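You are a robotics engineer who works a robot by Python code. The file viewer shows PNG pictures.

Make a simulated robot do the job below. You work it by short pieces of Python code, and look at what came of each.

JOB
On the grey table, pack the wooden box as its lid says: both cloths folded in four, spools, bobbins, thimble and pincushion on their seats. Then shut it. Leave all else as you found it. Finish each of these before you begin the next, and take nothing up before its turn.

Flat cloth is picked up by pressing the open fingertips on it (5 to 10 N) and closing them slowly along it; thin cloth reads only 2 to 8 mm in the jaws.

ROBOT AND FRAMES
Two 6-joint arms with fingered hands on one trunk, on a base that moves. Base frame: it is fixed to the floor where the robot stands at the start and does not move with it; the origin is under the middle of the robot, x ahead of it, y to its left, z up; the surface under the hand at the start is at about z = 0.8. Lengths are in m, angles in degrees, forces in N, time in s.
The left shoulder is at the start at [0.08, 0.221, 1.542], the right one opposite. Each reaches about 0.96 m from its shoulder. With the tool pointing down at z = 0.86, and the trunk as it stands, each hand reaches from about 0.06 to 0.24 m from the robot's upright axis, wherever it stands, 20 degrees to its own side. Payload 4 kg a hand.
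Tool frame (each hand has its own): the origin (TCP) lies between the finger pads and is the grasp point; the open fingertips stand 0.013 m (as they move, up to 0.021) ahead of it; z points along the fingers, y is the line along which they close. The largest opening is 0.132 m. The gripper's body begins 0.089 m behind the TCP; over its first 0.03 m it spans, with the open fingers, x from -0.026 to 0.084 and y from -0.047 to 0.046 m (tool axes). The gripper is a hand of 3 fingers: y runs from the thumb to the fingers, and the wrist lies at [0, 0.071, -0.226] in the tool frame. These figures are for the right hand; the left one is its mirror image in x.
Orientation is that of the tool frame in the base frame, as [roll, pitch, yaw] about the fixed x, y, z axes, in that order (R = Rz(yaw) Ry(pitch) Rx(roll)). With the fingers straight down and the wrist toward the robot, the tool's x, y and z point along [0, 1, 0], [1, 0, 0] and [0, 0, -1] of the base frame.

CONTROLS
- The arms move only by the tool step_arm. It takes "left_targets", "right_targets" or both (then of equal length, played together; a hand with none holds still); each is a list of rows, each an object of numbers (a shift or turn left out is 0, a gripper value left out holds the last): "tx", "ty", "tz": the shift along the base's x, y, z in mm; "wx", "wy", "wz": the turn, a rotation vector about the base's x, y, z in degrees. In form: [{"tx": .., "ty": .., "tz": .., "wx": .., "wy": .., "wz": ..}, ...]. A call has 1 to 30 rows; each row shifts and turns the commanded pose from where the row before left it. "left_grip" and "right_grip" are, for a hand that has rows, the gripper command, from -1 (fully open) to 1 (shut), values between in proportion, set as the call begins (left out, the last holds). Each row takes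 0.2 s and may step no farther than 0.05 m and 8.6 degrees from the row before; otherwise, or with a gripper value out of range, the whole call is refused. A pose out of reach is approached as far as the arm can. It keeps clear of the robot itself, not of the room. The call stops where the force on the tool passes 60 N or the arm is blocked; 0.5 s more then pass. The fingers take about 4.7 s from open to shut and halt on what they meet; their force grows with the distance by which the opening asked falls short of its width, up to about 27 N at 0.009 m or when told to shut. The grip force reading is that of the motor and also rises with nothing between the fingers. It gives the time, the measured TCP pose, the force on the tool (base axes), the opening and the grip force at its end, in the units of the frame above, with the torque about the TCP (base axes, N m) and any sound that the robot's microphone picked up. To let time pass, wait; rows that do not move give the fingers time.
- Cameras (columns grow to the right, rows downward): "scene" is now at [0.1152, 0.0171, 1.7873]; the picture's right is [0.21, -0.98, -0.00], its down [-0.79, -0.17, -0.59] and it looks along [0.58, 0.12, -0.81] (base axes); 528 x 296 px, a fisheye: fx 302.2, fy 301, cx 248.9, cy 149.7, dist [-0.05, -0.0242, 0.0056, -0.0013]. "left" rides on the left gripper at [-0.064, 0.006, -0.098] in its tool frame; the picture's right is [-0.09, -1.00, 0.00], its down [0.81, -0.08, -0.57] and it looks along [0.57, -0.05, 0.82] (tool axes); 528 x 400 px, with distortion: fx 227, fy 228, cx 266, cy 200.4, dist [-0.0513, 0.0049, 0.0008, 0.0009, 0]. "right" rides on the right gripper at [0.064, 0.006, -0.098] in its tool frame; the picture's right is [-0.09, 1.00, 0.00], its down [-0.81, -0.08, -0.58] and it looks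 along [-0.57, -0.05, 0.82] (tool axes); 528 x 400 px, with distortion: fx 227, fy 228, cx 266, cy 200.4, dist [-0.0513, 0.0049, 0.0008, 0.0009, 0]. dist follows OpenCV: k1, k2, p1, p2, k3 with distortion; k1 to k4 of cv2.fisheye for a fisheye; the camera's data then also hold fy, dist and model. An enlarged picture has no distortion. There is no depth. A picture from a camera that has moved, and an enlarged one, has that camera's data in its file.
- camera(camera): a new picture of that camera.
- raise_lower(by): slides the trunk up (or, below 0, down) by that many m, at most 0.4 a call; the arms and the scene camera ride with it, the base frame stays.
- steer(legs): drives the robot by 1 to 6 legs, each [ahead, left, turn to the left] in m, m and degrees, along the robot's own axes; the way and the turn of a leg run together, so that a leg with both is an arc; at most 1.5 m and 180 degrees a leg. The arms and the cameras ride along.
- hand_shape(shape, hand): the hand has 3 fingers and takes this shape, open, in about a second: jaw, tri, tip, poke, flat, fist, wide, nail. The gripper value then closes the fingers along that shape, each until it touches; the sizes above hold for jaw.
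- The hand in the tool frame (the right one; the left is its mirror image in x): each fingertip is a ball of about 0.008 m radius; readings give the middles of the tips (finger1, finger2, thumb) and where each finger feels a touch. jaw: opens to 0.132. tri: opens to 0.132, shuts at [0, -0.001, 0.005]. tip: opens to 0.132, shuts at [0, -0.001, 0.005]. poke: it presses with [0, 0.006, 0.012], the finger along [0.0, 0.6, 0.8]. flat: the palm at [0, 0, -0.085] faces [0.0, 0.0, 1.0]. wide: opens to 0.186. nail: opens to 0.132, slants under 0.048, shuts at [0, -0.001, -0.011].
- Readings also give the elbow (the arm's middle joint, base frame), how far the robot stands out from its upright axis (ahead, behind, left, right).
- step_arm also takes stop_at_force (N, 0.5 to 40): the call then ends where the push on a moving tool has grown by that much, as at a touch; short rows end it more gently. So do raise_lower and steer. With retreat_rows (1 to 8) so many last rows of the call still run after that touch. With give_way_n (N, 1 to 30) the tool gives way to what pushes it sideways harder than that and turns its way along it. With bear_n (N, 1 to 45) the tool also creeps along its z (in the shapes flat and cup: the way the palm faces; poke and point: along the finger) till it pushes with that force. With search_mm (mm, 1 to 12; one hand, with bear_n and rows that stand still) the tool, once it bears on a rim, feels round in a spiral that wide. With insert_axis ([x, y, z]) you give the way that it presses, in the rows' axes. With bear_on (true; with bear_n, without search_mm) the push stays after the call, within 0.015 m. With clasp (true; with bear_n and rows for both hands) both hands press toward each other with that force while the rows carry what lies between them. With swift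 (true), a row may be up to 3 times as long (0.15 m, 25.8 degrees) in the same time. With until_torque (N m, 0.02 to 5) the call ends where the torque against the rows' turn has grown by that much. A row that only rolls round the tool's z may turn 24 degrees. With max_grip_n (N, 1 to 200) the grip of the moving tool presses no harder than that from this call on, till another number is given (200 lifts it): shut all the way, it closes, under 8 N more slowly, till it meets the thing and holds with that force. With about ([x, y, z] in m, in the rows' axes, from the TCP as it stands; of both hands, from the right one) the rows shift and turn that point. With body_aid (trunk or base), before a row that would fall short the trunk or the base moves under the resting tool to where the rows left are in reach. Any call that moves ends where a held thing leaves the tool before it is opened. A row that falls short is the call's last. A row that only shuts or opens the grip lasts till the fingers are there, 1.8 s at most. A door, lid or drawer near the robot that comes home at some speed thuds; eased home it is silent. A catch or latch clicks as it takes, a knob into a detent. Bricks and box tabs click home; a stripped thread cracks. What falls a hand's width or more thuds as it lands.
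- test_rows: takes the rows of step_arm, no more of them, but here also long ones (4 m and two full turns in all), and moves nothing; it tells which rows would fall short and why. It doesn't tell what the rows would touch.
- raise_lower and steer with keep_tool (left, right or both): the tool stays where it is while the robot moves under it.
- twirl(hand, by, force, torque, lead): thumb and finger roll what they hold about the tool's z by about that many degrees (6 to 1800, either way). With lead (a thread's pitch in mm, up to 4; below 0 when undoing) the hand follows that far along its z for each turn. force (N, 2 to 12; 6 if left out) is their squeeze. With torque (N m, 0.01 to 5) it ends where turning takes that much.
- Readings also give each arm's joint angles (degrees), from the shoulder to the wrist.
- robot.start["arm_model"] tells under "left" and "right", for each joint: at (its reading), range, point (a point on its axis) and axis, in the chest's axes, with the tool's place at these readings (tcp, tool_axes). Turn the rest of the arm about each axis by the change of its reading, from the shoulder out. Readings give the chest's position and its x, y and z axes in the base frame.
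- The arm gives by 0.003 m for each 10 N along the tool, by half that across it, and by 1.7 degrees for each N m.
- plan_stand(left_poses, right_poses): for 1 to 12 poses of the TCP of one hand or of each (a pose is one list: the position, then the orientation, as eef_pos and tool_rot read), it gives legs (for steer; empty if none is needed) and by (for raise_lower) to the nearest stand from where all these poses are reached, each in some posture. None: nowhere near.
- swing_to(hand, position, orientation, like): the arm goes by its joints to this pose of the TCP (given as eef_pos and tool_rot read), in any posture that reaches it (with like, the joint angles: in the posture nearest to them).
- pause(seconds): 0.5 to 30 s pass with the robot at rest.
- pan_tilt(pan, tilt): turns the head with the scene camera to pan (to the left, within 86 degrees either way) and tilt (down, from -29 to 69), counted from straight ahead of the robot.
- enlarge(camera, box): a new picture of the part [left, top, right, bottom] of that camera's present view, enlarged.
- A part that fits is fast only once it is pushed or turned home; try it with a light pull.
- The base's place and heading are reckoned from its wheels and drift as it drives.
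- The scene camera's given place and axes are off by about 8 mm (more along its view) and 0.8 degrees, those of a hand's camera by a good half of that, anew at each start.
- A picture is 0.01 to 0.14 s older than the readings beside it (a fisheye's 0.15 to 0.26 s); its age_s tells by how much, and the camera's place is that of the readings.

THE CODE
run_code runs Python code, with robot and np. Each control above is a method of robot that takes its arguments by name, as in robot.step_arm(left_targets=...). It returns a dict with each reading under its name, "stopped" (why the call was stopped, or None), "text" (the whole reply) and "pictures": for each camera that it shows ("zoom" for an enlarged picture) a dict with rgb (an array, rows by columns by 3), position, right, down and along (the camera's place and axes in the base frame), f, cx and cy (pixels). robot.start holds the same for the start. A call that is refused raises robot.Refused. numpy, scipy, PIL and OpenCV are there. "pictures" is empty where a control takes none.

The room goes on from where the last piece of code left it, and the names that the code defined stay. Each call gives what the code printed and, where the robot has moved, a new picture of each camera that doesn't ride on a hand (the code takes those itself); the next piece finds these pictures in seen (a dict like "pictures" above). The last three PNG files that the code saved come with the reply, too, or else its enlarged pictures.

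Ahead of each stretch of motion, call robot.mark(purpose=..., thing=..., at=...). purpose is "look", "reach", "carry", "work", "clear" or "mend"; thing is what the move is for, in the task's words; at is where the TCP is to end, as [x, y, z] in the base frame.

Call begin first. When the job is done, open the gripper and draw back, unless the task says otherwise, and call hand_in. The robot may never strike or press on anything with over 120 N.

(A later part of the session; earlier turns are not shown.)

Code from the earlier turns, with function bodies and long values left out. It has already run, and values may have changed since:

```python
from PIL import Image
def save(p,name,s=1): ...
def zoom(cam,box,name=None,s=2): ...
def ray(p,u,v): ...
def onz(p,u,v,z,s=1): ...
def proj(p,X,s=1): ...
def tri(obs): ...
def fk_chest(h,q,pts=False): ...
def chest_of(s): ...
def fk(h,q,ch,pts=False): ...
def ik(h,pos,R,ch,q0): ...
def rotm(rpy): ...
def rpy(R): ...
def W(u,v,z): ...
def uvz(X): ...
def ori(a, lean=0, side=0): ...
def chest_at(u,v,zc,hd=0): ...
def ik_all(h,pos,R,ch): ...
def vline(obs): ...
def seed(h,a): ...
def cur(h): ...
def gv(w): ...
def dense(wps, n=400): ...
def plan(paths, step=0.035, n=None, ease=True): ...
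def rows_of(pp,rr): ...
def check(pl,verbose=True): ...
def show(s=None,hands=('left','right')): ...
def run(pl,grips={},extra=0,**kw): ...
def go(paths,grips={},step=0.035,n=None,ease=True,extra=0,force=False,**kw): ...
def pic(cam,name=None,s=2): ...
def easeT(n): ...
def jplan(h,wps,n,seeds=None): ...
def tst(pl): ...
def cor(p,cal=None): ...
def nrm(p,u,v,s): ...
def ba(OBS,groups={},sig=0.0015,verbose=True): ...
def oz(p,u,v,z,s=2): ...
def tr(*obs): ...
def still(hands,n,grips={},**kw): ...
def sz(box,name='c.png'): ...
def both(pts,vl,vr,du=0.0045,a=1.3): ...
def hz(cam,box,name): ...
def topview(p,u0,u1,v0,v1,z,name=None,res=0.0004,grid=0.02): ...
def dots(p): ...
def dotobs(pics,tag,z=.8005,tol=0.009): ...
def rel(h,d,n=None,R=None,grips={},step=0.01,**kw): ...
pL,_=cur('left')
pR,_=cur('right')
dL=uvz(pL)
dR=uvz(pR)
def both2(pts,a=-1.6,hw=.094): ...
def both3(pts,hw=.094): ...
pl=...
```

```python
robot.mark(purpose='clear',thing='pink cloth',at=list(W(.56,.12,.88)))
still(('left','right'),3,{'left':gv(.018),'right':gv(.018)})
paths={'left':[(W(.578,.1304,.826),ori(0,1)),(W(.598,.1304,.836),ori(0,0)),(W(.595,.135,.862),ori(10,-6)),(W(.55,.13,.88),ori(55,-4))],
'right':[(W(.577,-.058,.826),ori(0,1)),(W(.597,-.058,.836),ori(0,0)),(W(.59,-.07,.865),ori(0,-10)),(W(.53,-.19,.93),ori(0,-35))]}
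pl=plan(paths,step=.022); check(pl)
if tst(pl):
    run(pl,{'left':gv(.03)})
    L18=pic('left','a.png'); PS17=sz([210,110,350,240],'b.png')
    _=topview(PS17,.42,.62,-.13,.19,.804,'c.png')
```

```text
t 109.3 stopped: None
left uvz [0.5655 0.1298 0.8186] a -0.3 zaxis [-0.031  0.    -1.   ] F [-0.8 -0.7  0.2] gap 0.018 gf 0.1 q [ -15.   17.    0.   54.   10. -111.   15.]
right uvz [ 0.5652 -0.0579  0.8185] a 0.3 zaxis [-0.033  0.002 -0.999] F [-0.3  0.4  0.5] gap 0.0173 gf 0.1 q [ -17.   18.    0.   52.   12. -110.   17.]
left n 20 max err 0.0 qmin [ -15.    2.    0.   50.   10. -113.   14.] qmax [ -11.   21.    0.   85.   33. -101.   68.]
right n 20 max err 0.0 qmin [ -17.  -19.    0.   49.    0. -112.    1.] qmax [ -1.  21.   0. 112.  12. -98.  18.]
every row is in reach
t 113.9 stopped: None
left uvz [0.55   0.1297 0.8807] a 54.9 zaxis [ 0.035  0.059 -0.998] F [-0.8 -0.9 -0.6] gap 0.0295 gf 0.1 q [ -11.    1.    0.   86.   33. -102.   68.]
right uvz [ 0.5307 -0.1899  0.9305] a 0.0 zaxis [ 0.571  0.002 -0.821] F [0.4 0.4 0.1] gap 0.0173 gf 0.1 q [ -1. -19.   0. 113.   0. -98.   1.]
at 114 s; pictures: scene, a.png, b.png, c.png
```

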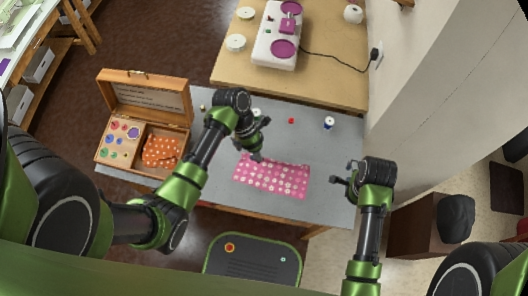

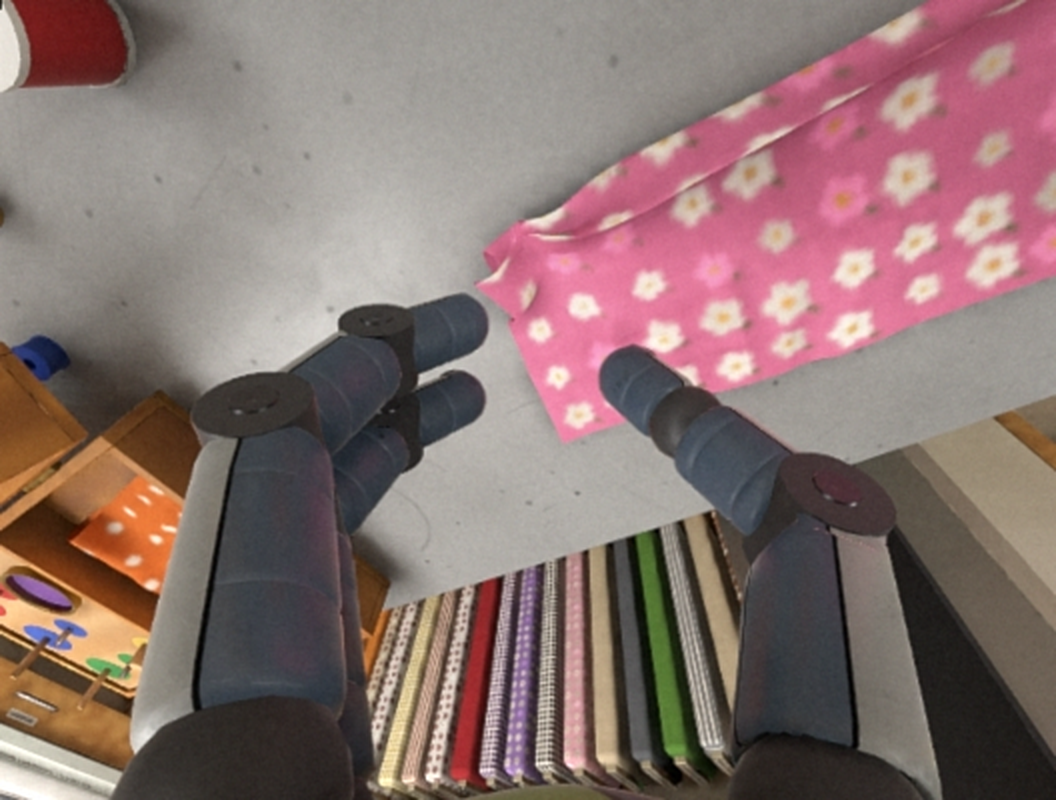

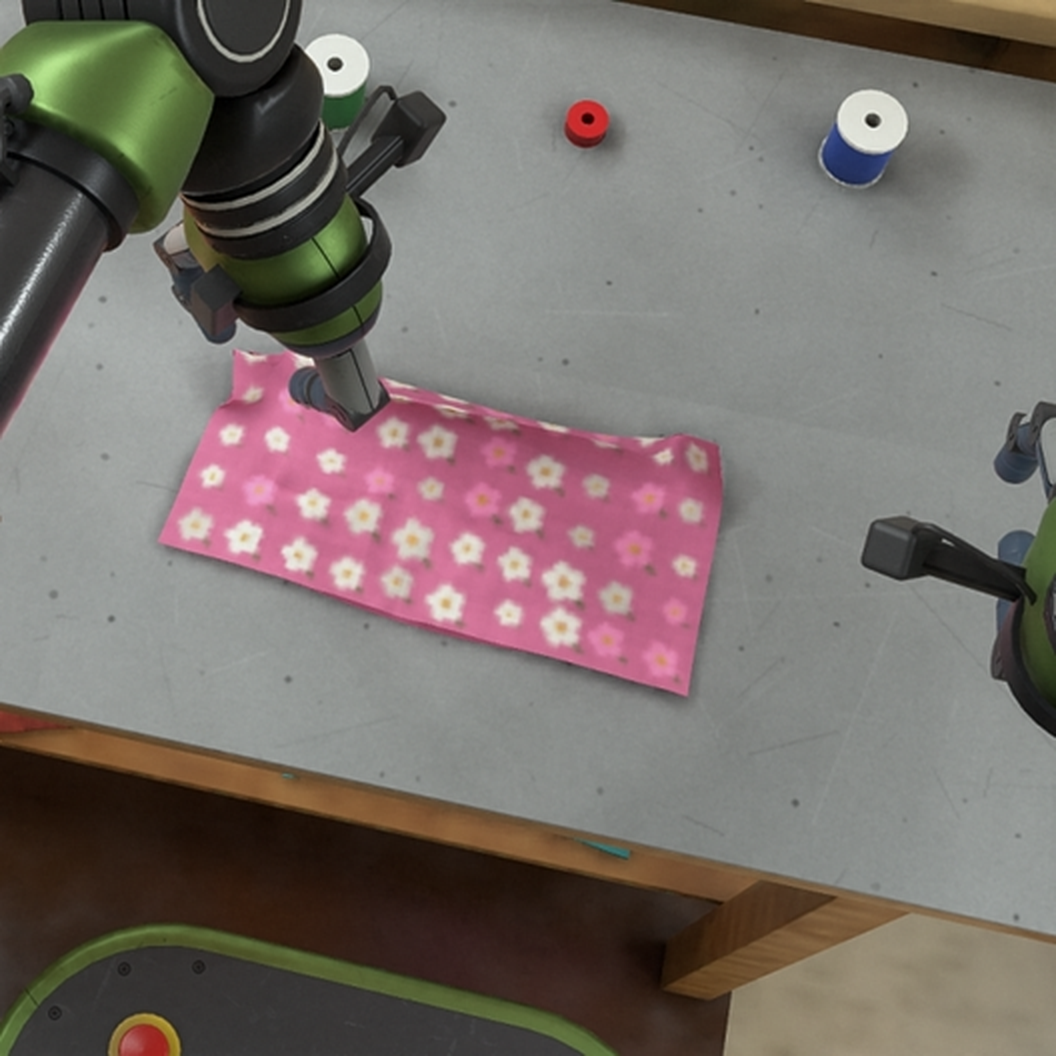

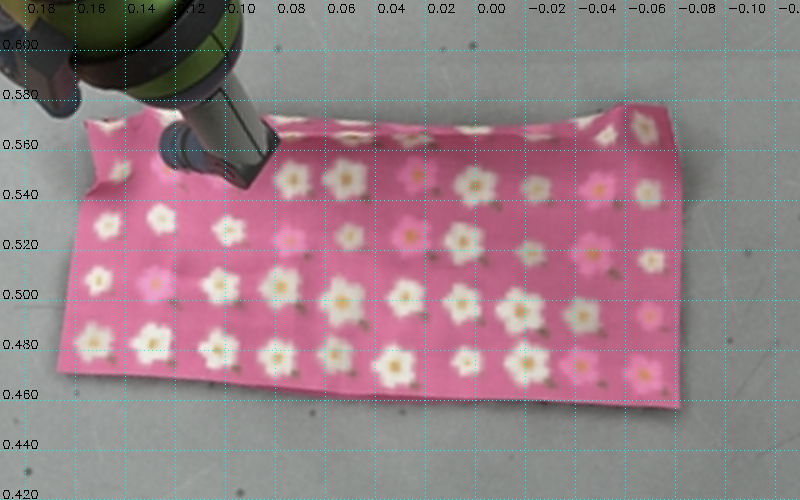

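```python
robot.mark(purpose='work',thing='pink cloth',at=list(W(.52,.043,.83)))
pl=plan({'left':[(W(.53,.06,.845),ori(85,0)),(W(.538,.043,.8215),ori(89,0)),(W(.57,.043,.8215),ori(89,0)),(W(.603,.043,.8215),ori(89,0))]},step=.018)
if tst(pl):
    run(pl,{'left':gv(.04)})
    L19=pic('left','a.png')
    pl=plan({'left':[(W(.603,.043,.84),ori(89,0)),(W(.56,.042,.85),ori(88,0)),(W(.525,.041,.832),ori(88,0))]},step=.02)
    if tst(pl): run(pl)
    L20=pic('left','b.png'); PS18=sz([210,110,350,240],None)
    im=np.vstack([topview(PS18,.43,.63,-.13,.19,.804),topview(L20,.43,.63,-.13,.19,.804)]); Image.fromarray(im).save('c.png')
```

```text
every row is in reach
t 118.1 stopped: None
left uvz [0.6026 0.0437 0.8211] a 89.0 zaxis [ 0.002 -0.    -1.   ] F [-1.6 -0.4 -0.1] gap 0.039 gf 0.1 q [-18.  10.   0.  64.  42. -67.  92.]
every row is in reach
t 120.1 stopped: None
left uvz [0.5255 0.041  0.8326] a 88.2 zaxis [ 0.002  0.002 -1.   ] F [-0.5 -0.7  0.4] gap 0.039 gf 0.1 q [-23.  -2.   0.  80.  40. -68.  98.]
at 120 s; pictures: scene, a.png, b.png, c.png
```

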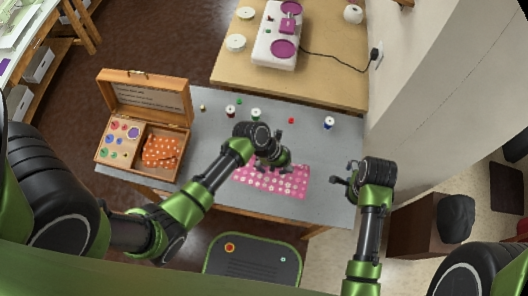

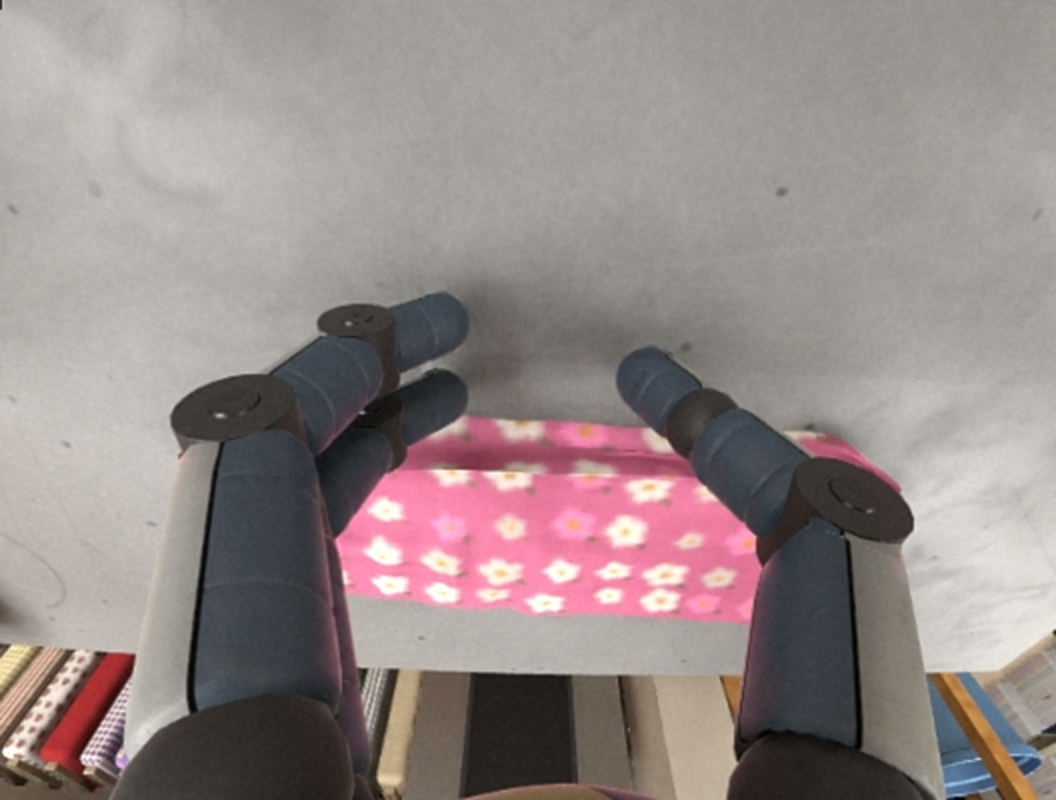

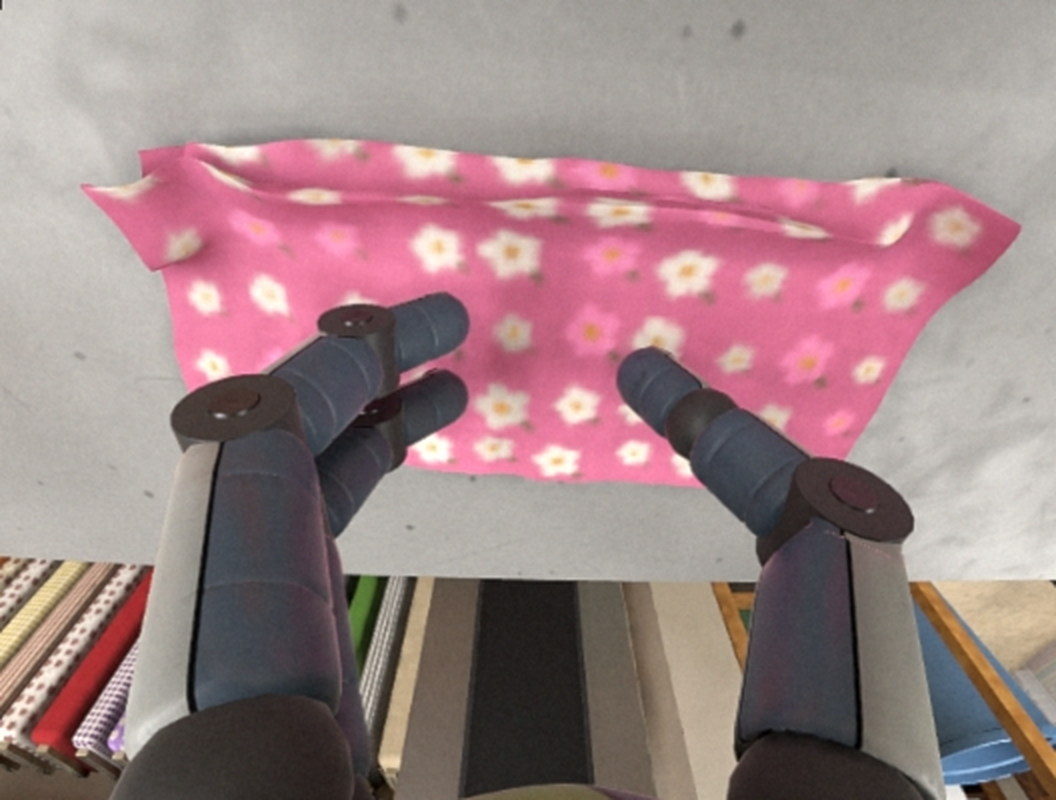

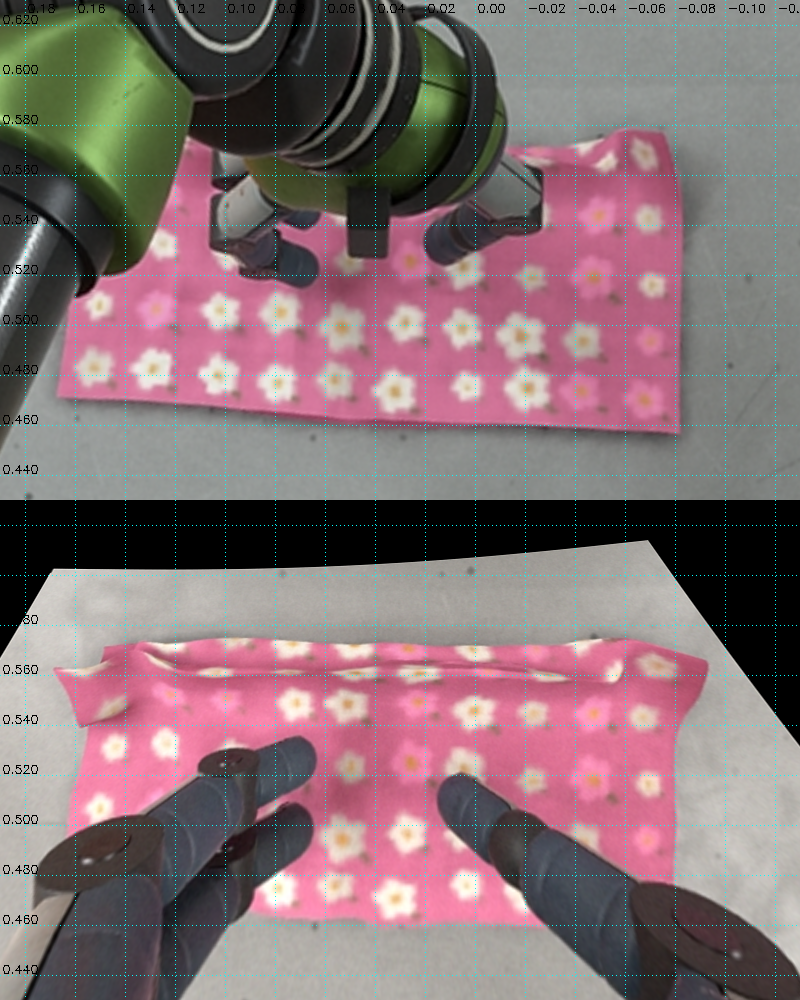

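```python
robot.mark(purpose='work',thing='pink cloth',at=list(W(.524,.043,.86)))
pl=plan({'left':[(W(.524,.043,.8178),ori(88,0))]},n=3); run(pl,{'left':gv(.036)})
s=still(('left',),5,bear_n=7)
s=still(('left',),7,{'left':1},bear_n=7)
L21=pic('left','a.png')
rel('left',[0,0,.042],step=.012)
L22=pic('left','b.png'); PS19=sz([210,110,350,240],'c.png')
```

```text
t 121.2 stopped: None
left uvz [0.524  0.0425 0.8181] a 88.2 zaxis [ 0.002  0.002 -1.   ] F [-0.6 -0.7  0.2] gap 0.036 gf 0.1 q [-23.  -2.   0.  77.  41. -66.  96.]
t 122.4 stopped: None
left uvz [0.524  0.0423 0.8149] a 88.2 zaxis [ 0.003 -0.002 -1.   ] F [-2.  -0.7  8.4] gap 0.037 gf 0.0 q [-22.  -1.   0.  76.  42. -65.  96.]
t 126.2 stopped: None
left uvz [0.5246 0.0428 0.8146] a 88.2 zaxis [ 0.003 -0.    -1.   ] F [-1.7 -0.   8.2] gap 0.0 gf 26.6 q [-22.  -1.   0.  76.  41. -65.  96.]
t 127.9 stopped: None
left uvz [0.5239 0.0427 0.8538] a 88.2 zaxis [ 0.002  0.002 -1.   ] F [-1.3 -1.3  0. ] gap 0.0 gf 27.3 q [-23.  -3.   0.  85.  40. -71. 101.]
at 128 s; pictures: scene, a.png, b.png, c.png
```

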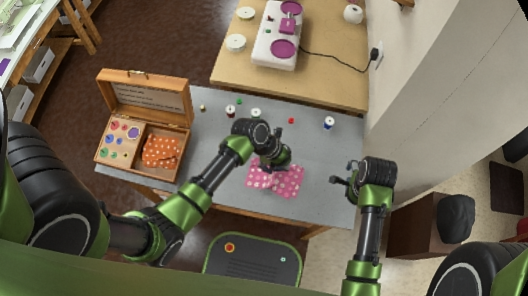

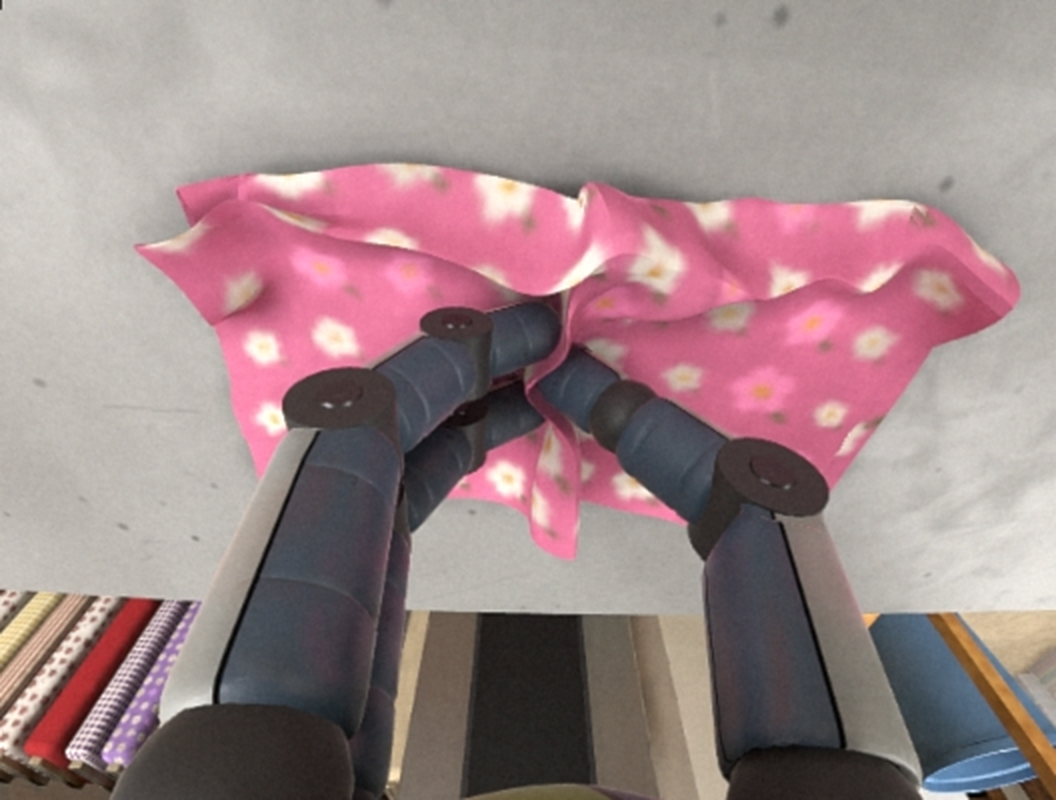

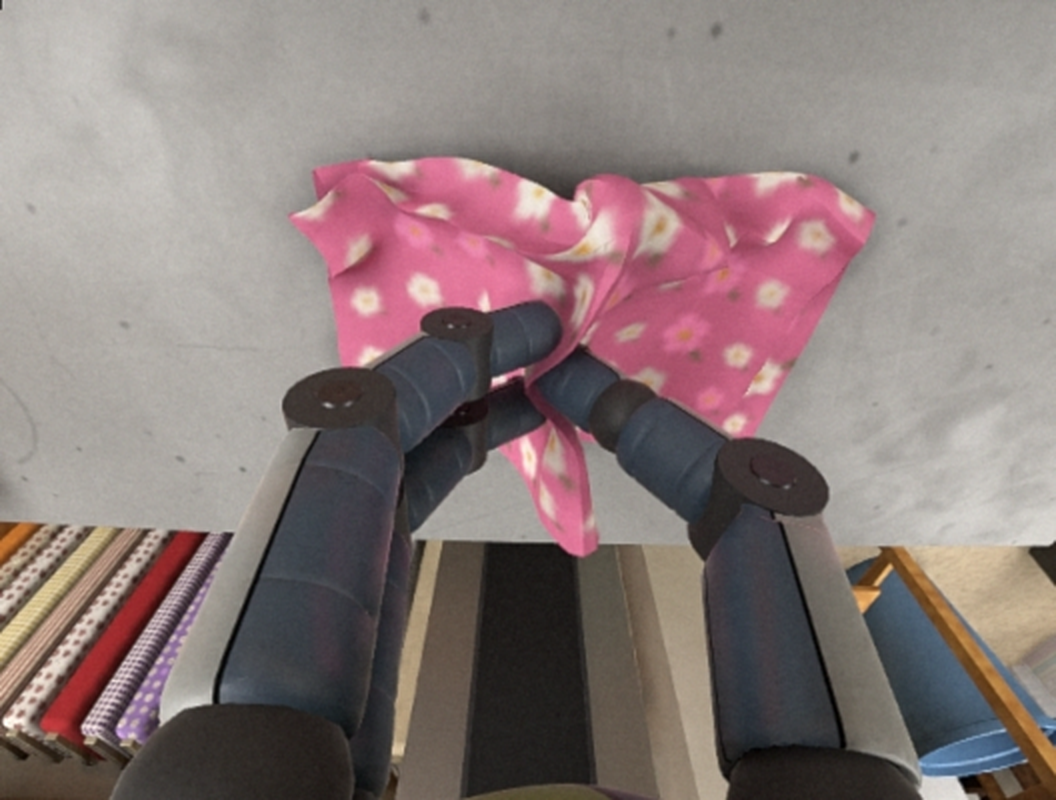

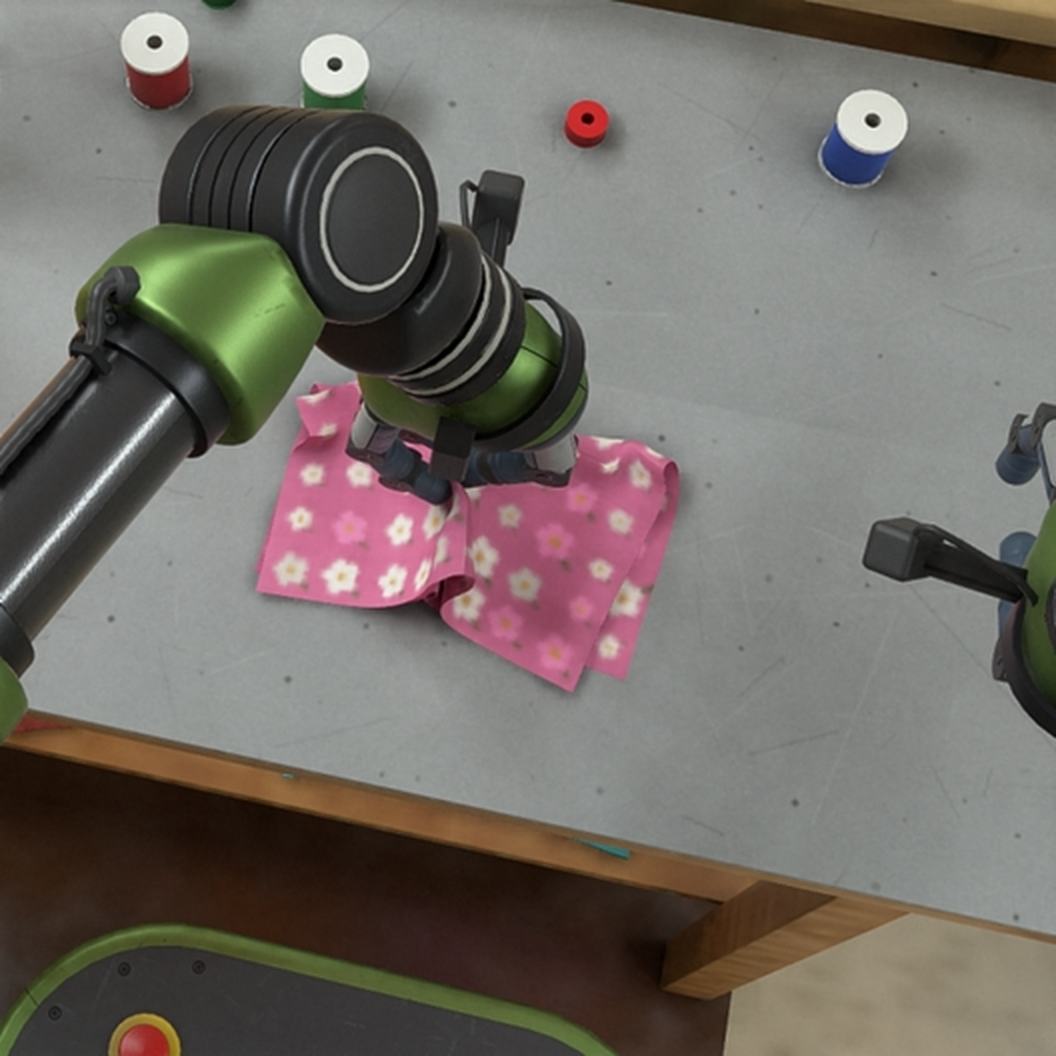

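```python
PS20=sz([255,170,300,200],'c.png')
A5=hz('left',[220,150,340,290],'a.png')
```

```text
at 128 s; pictures: c.png, a.png
```

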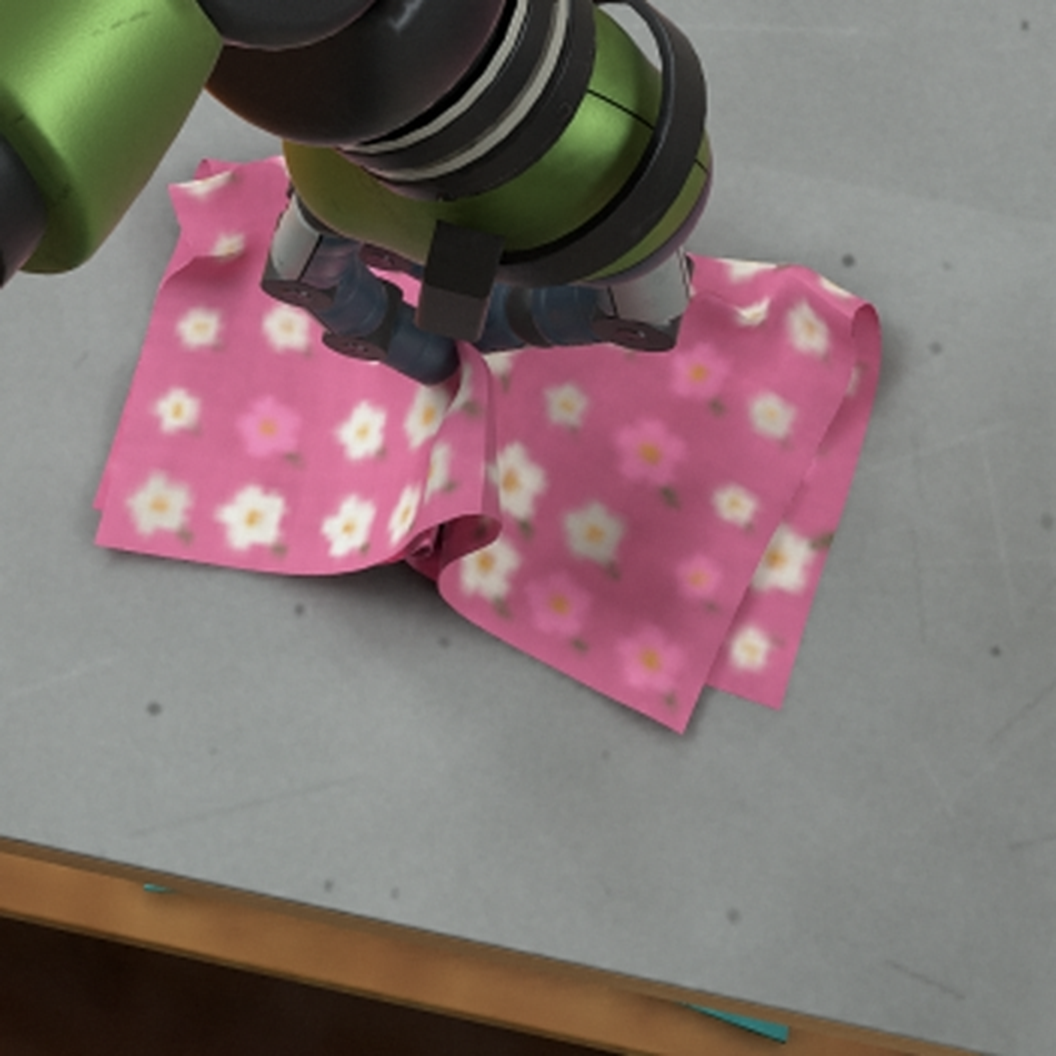

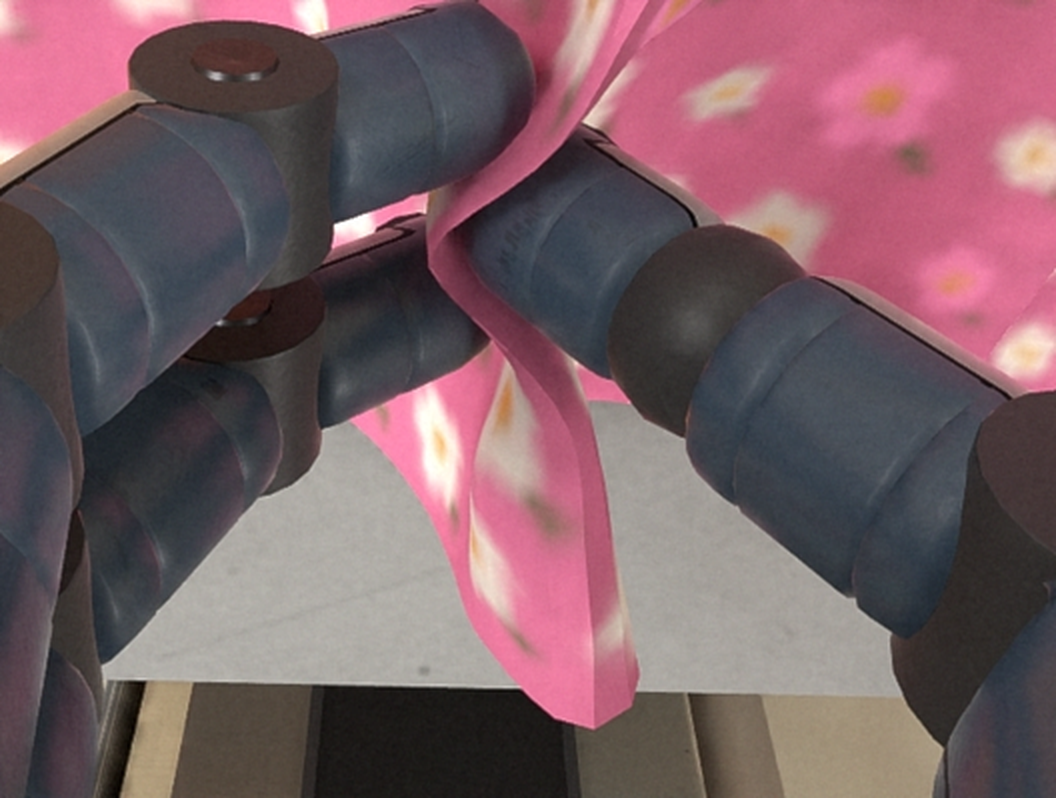

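```python
robot.mark(purpose='carry',thing='pink cloth',at=list(W(.51,.466,.85)))
pl=plan({'left':[(W(.522,.055,.905),ori(89,0))]},step=.014); run(pl)
L22=pic('left','b.png'); PS20=sz([240,155,310,205],'c.png')
```

```text
t 129.5 stopped: None
left uvz [0.522  0.0554 0.9044] a 88.7 zaxis [-0.007 -0.002 -1.   ] F [-0.6 -0.8 -0.3] gap 0.0 gf 26.8 q [-20.  -6.   0.  96.  38. -79. 105.]
at 129 s; pictures: scene, b.png, c.png
```

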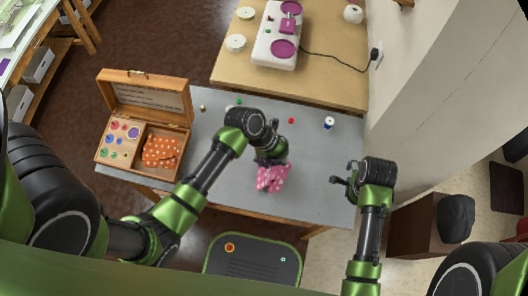

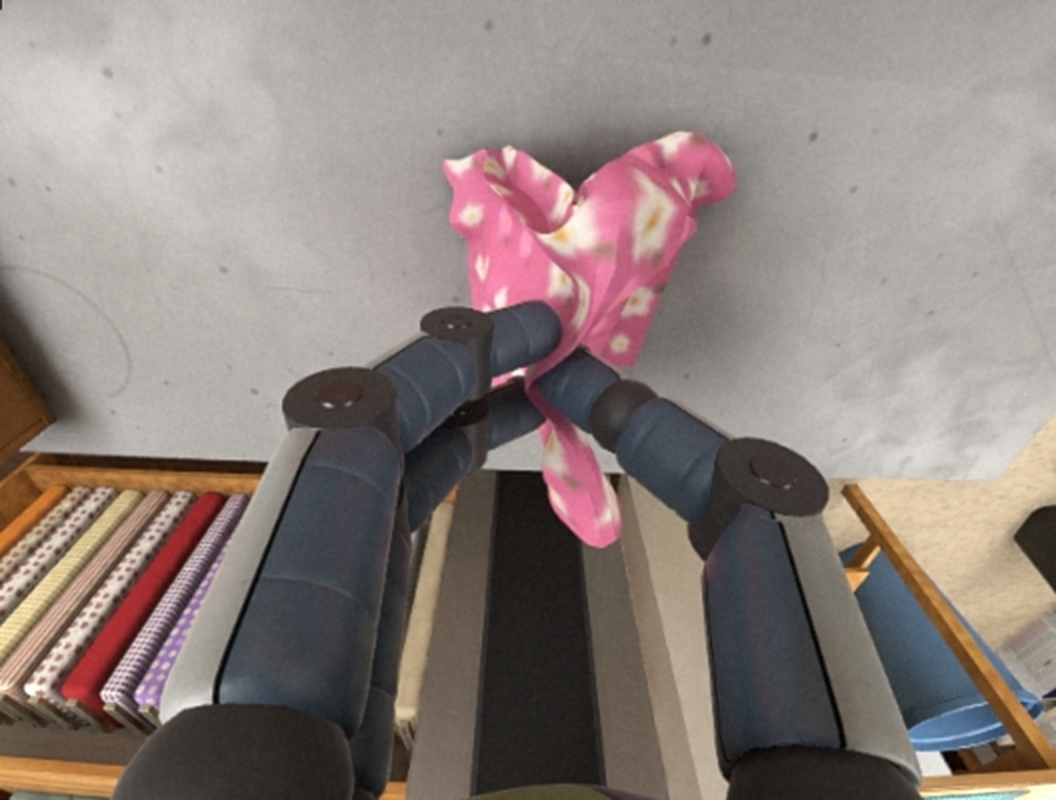

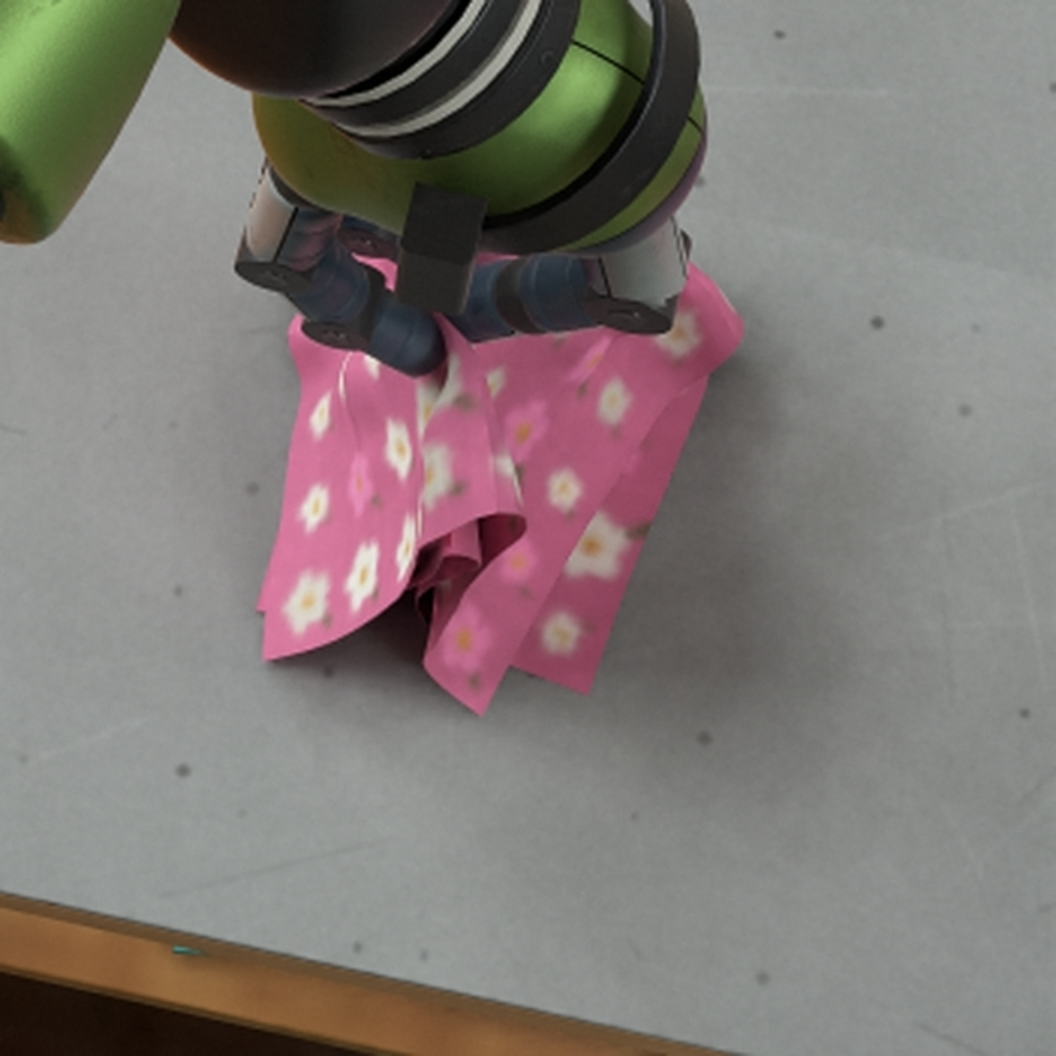

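```python
pts=[(.518,.10,.945,0),(.512,.22,.95,0),(.51,.295,.925,0),(.51,.335,.902,0),(.51,.39,.875,1)]
pl=plan({'left':[(W(u,v,z),ori(90,le)) for u,v,z,le in pts]},step=.018)
if tst(pl):
    run(pl)
    L23=pic('left','a.png'); PS21=sz([120,100,260,210],'c.png')
```

```text
every row is in reach
t 135.3 stopped: None
left uvz [0.5101 0.3898 0.8752] a 90.1 zaxis [ 0.005 -0.019 -1.   ] F [-1.4 -0.9  0. ] gap 0.0 gf 26.5 q [  35.    0.    0.   85.   34. -108.   59.]
at 135 s; pictures: scene, a.png, c.png
```

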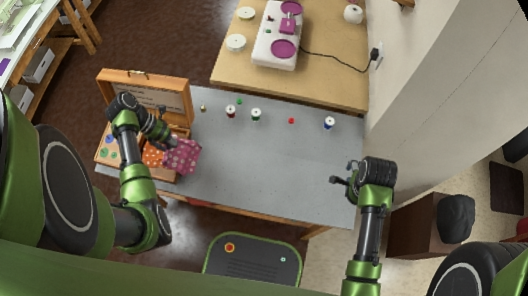

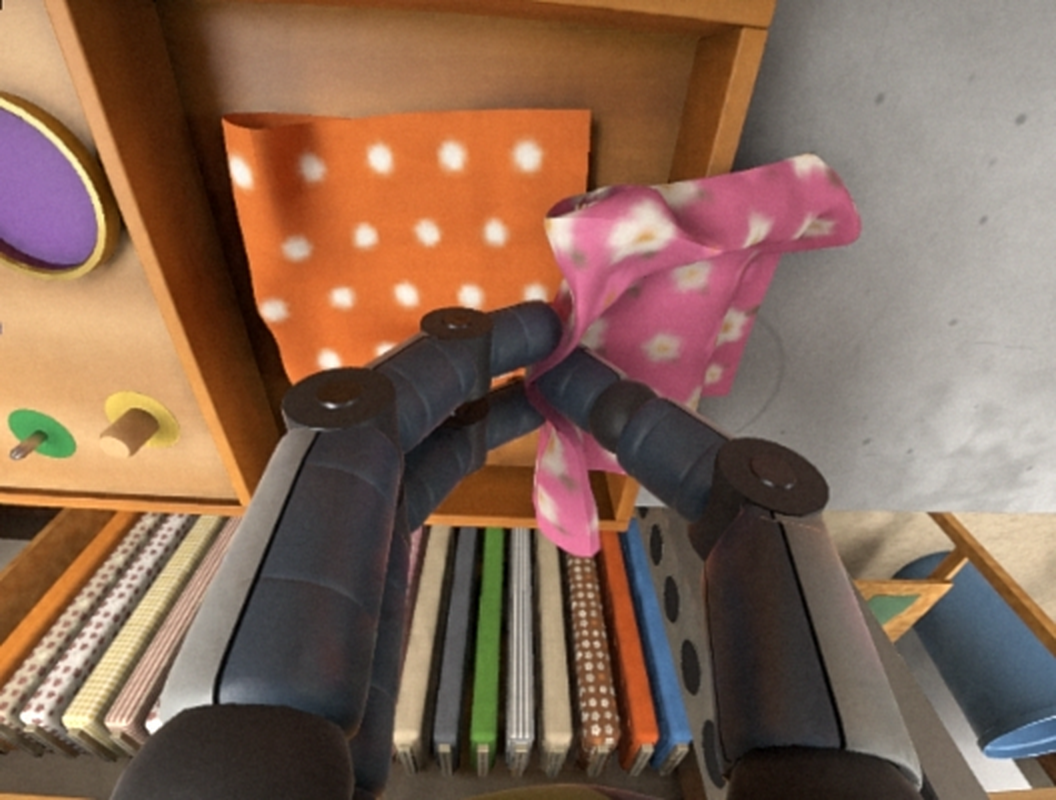

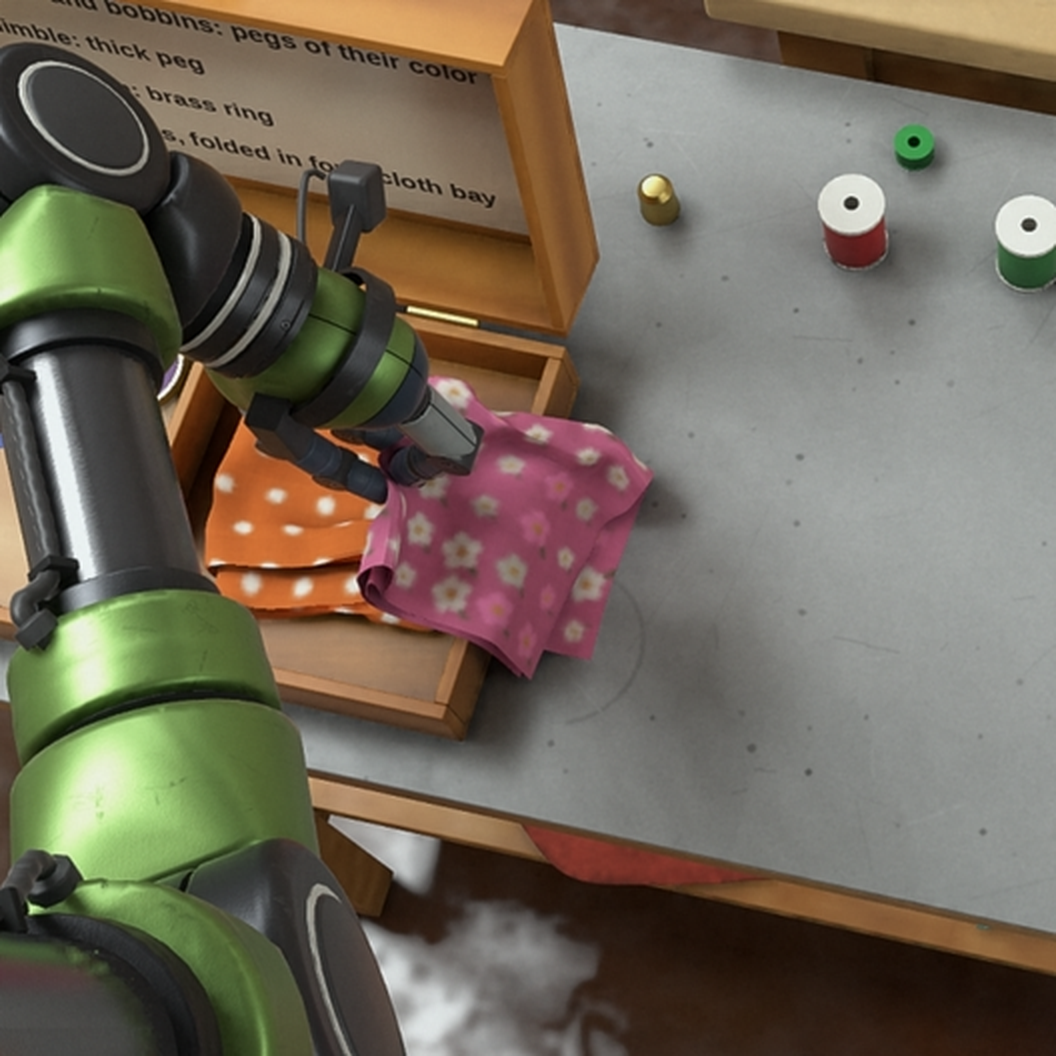

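```python
pts=[(.51,.44,.862,3),(.51,.477,.853,5)]
pl=plan({'left':[(W(u,v,z),ori(90,le)) for u,v,z,le in pts]},step=.014)
if tst(pl):
    run(pl)
    L23=pic('left','a.png'); PS21=sz([130,120,200,185],'c.png')
```

```text
every row is in reach
t 137.6 stopped: None
left uvz [0.5098 0.4773 0.8528] a 90.1 zaxis [-0.002 -0.087 -0.996] F [-0.8 -1.6 -0.4] gap 0.0 gf 27.4 q [  46.   13.    0.   65.   31. -110.   46.]
at 138 s; pictures: scene, a.png, c.png
```

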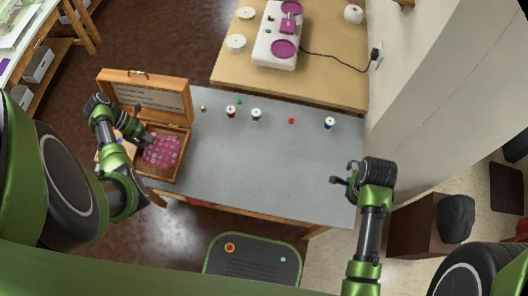

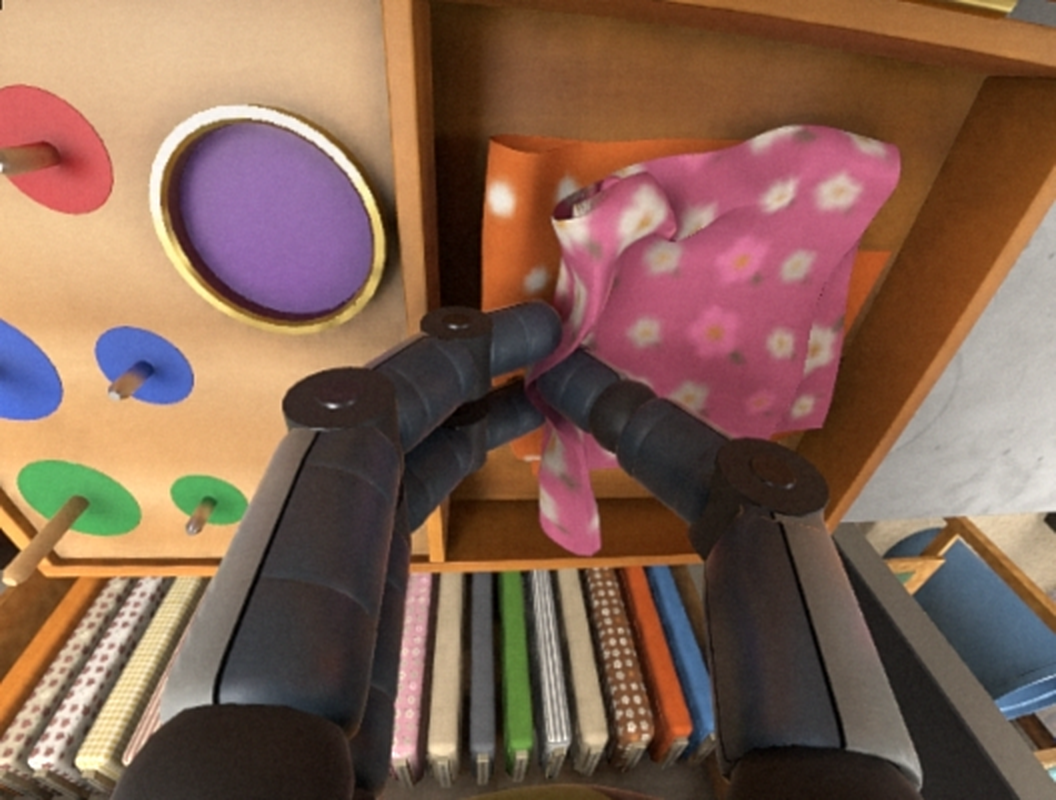

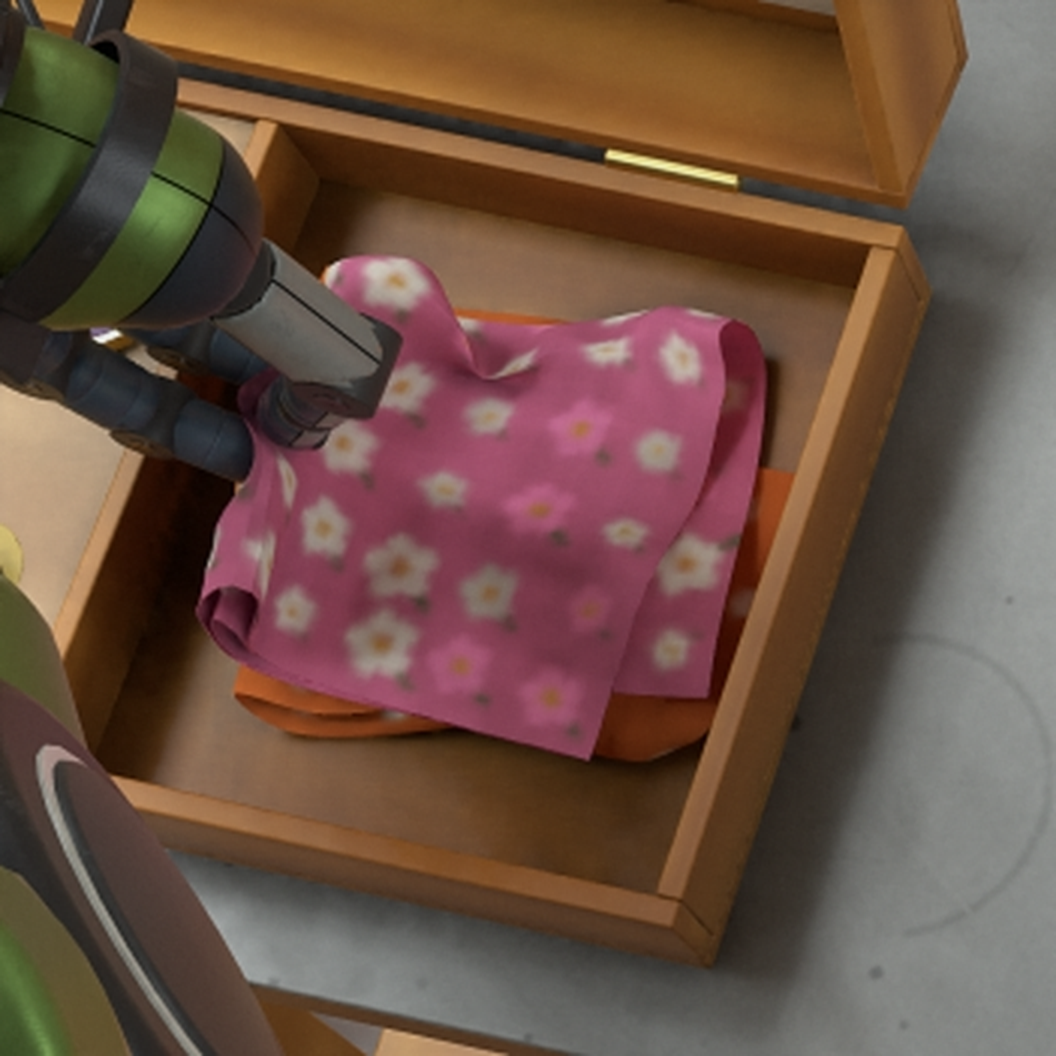

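```python
robot.mark(purpose='clear',thing='pink cloth',at=list(W(.50,.42,.92)))
pl=plan({'left':[(W(.51,.476,.851),ori(90,5))]},n=3); run(pl,{'left':gv(.016)},extra=1)
pl=plan({'left':[(W(.51,.484,.866),ori(90,5)),(W(.508,.482,.895),ori(90,0)),(W(.505,.41,.925),ori(90,-3))]},step=.02)
if tst(pl): run(pl)
L24=pic('left','a.png'); PS22=sz([130,120,200,185],'c.png')
```

```text
t 139.2 stopped: None
left uvz [0.5099 0.4765 0.8515] a 90.1 zaxis [-0.002 -0.087 -0.996] F [-0.3 -1.4 -0.5] gap 0.0163 gf 0.1 q [  46.   12.    0.   65.   31. -110.   46.]
left hand would fall short: row 5 (row 5: joint 5 at its end (1 is at the shoulder); short by 0.007 m and 0.0 degrees; another posture of the arm reaches the last pose; with body_aid the robot looks for a place from which the rows are in reach)
at 139 s; pictures: scene, a.png, c.png
```

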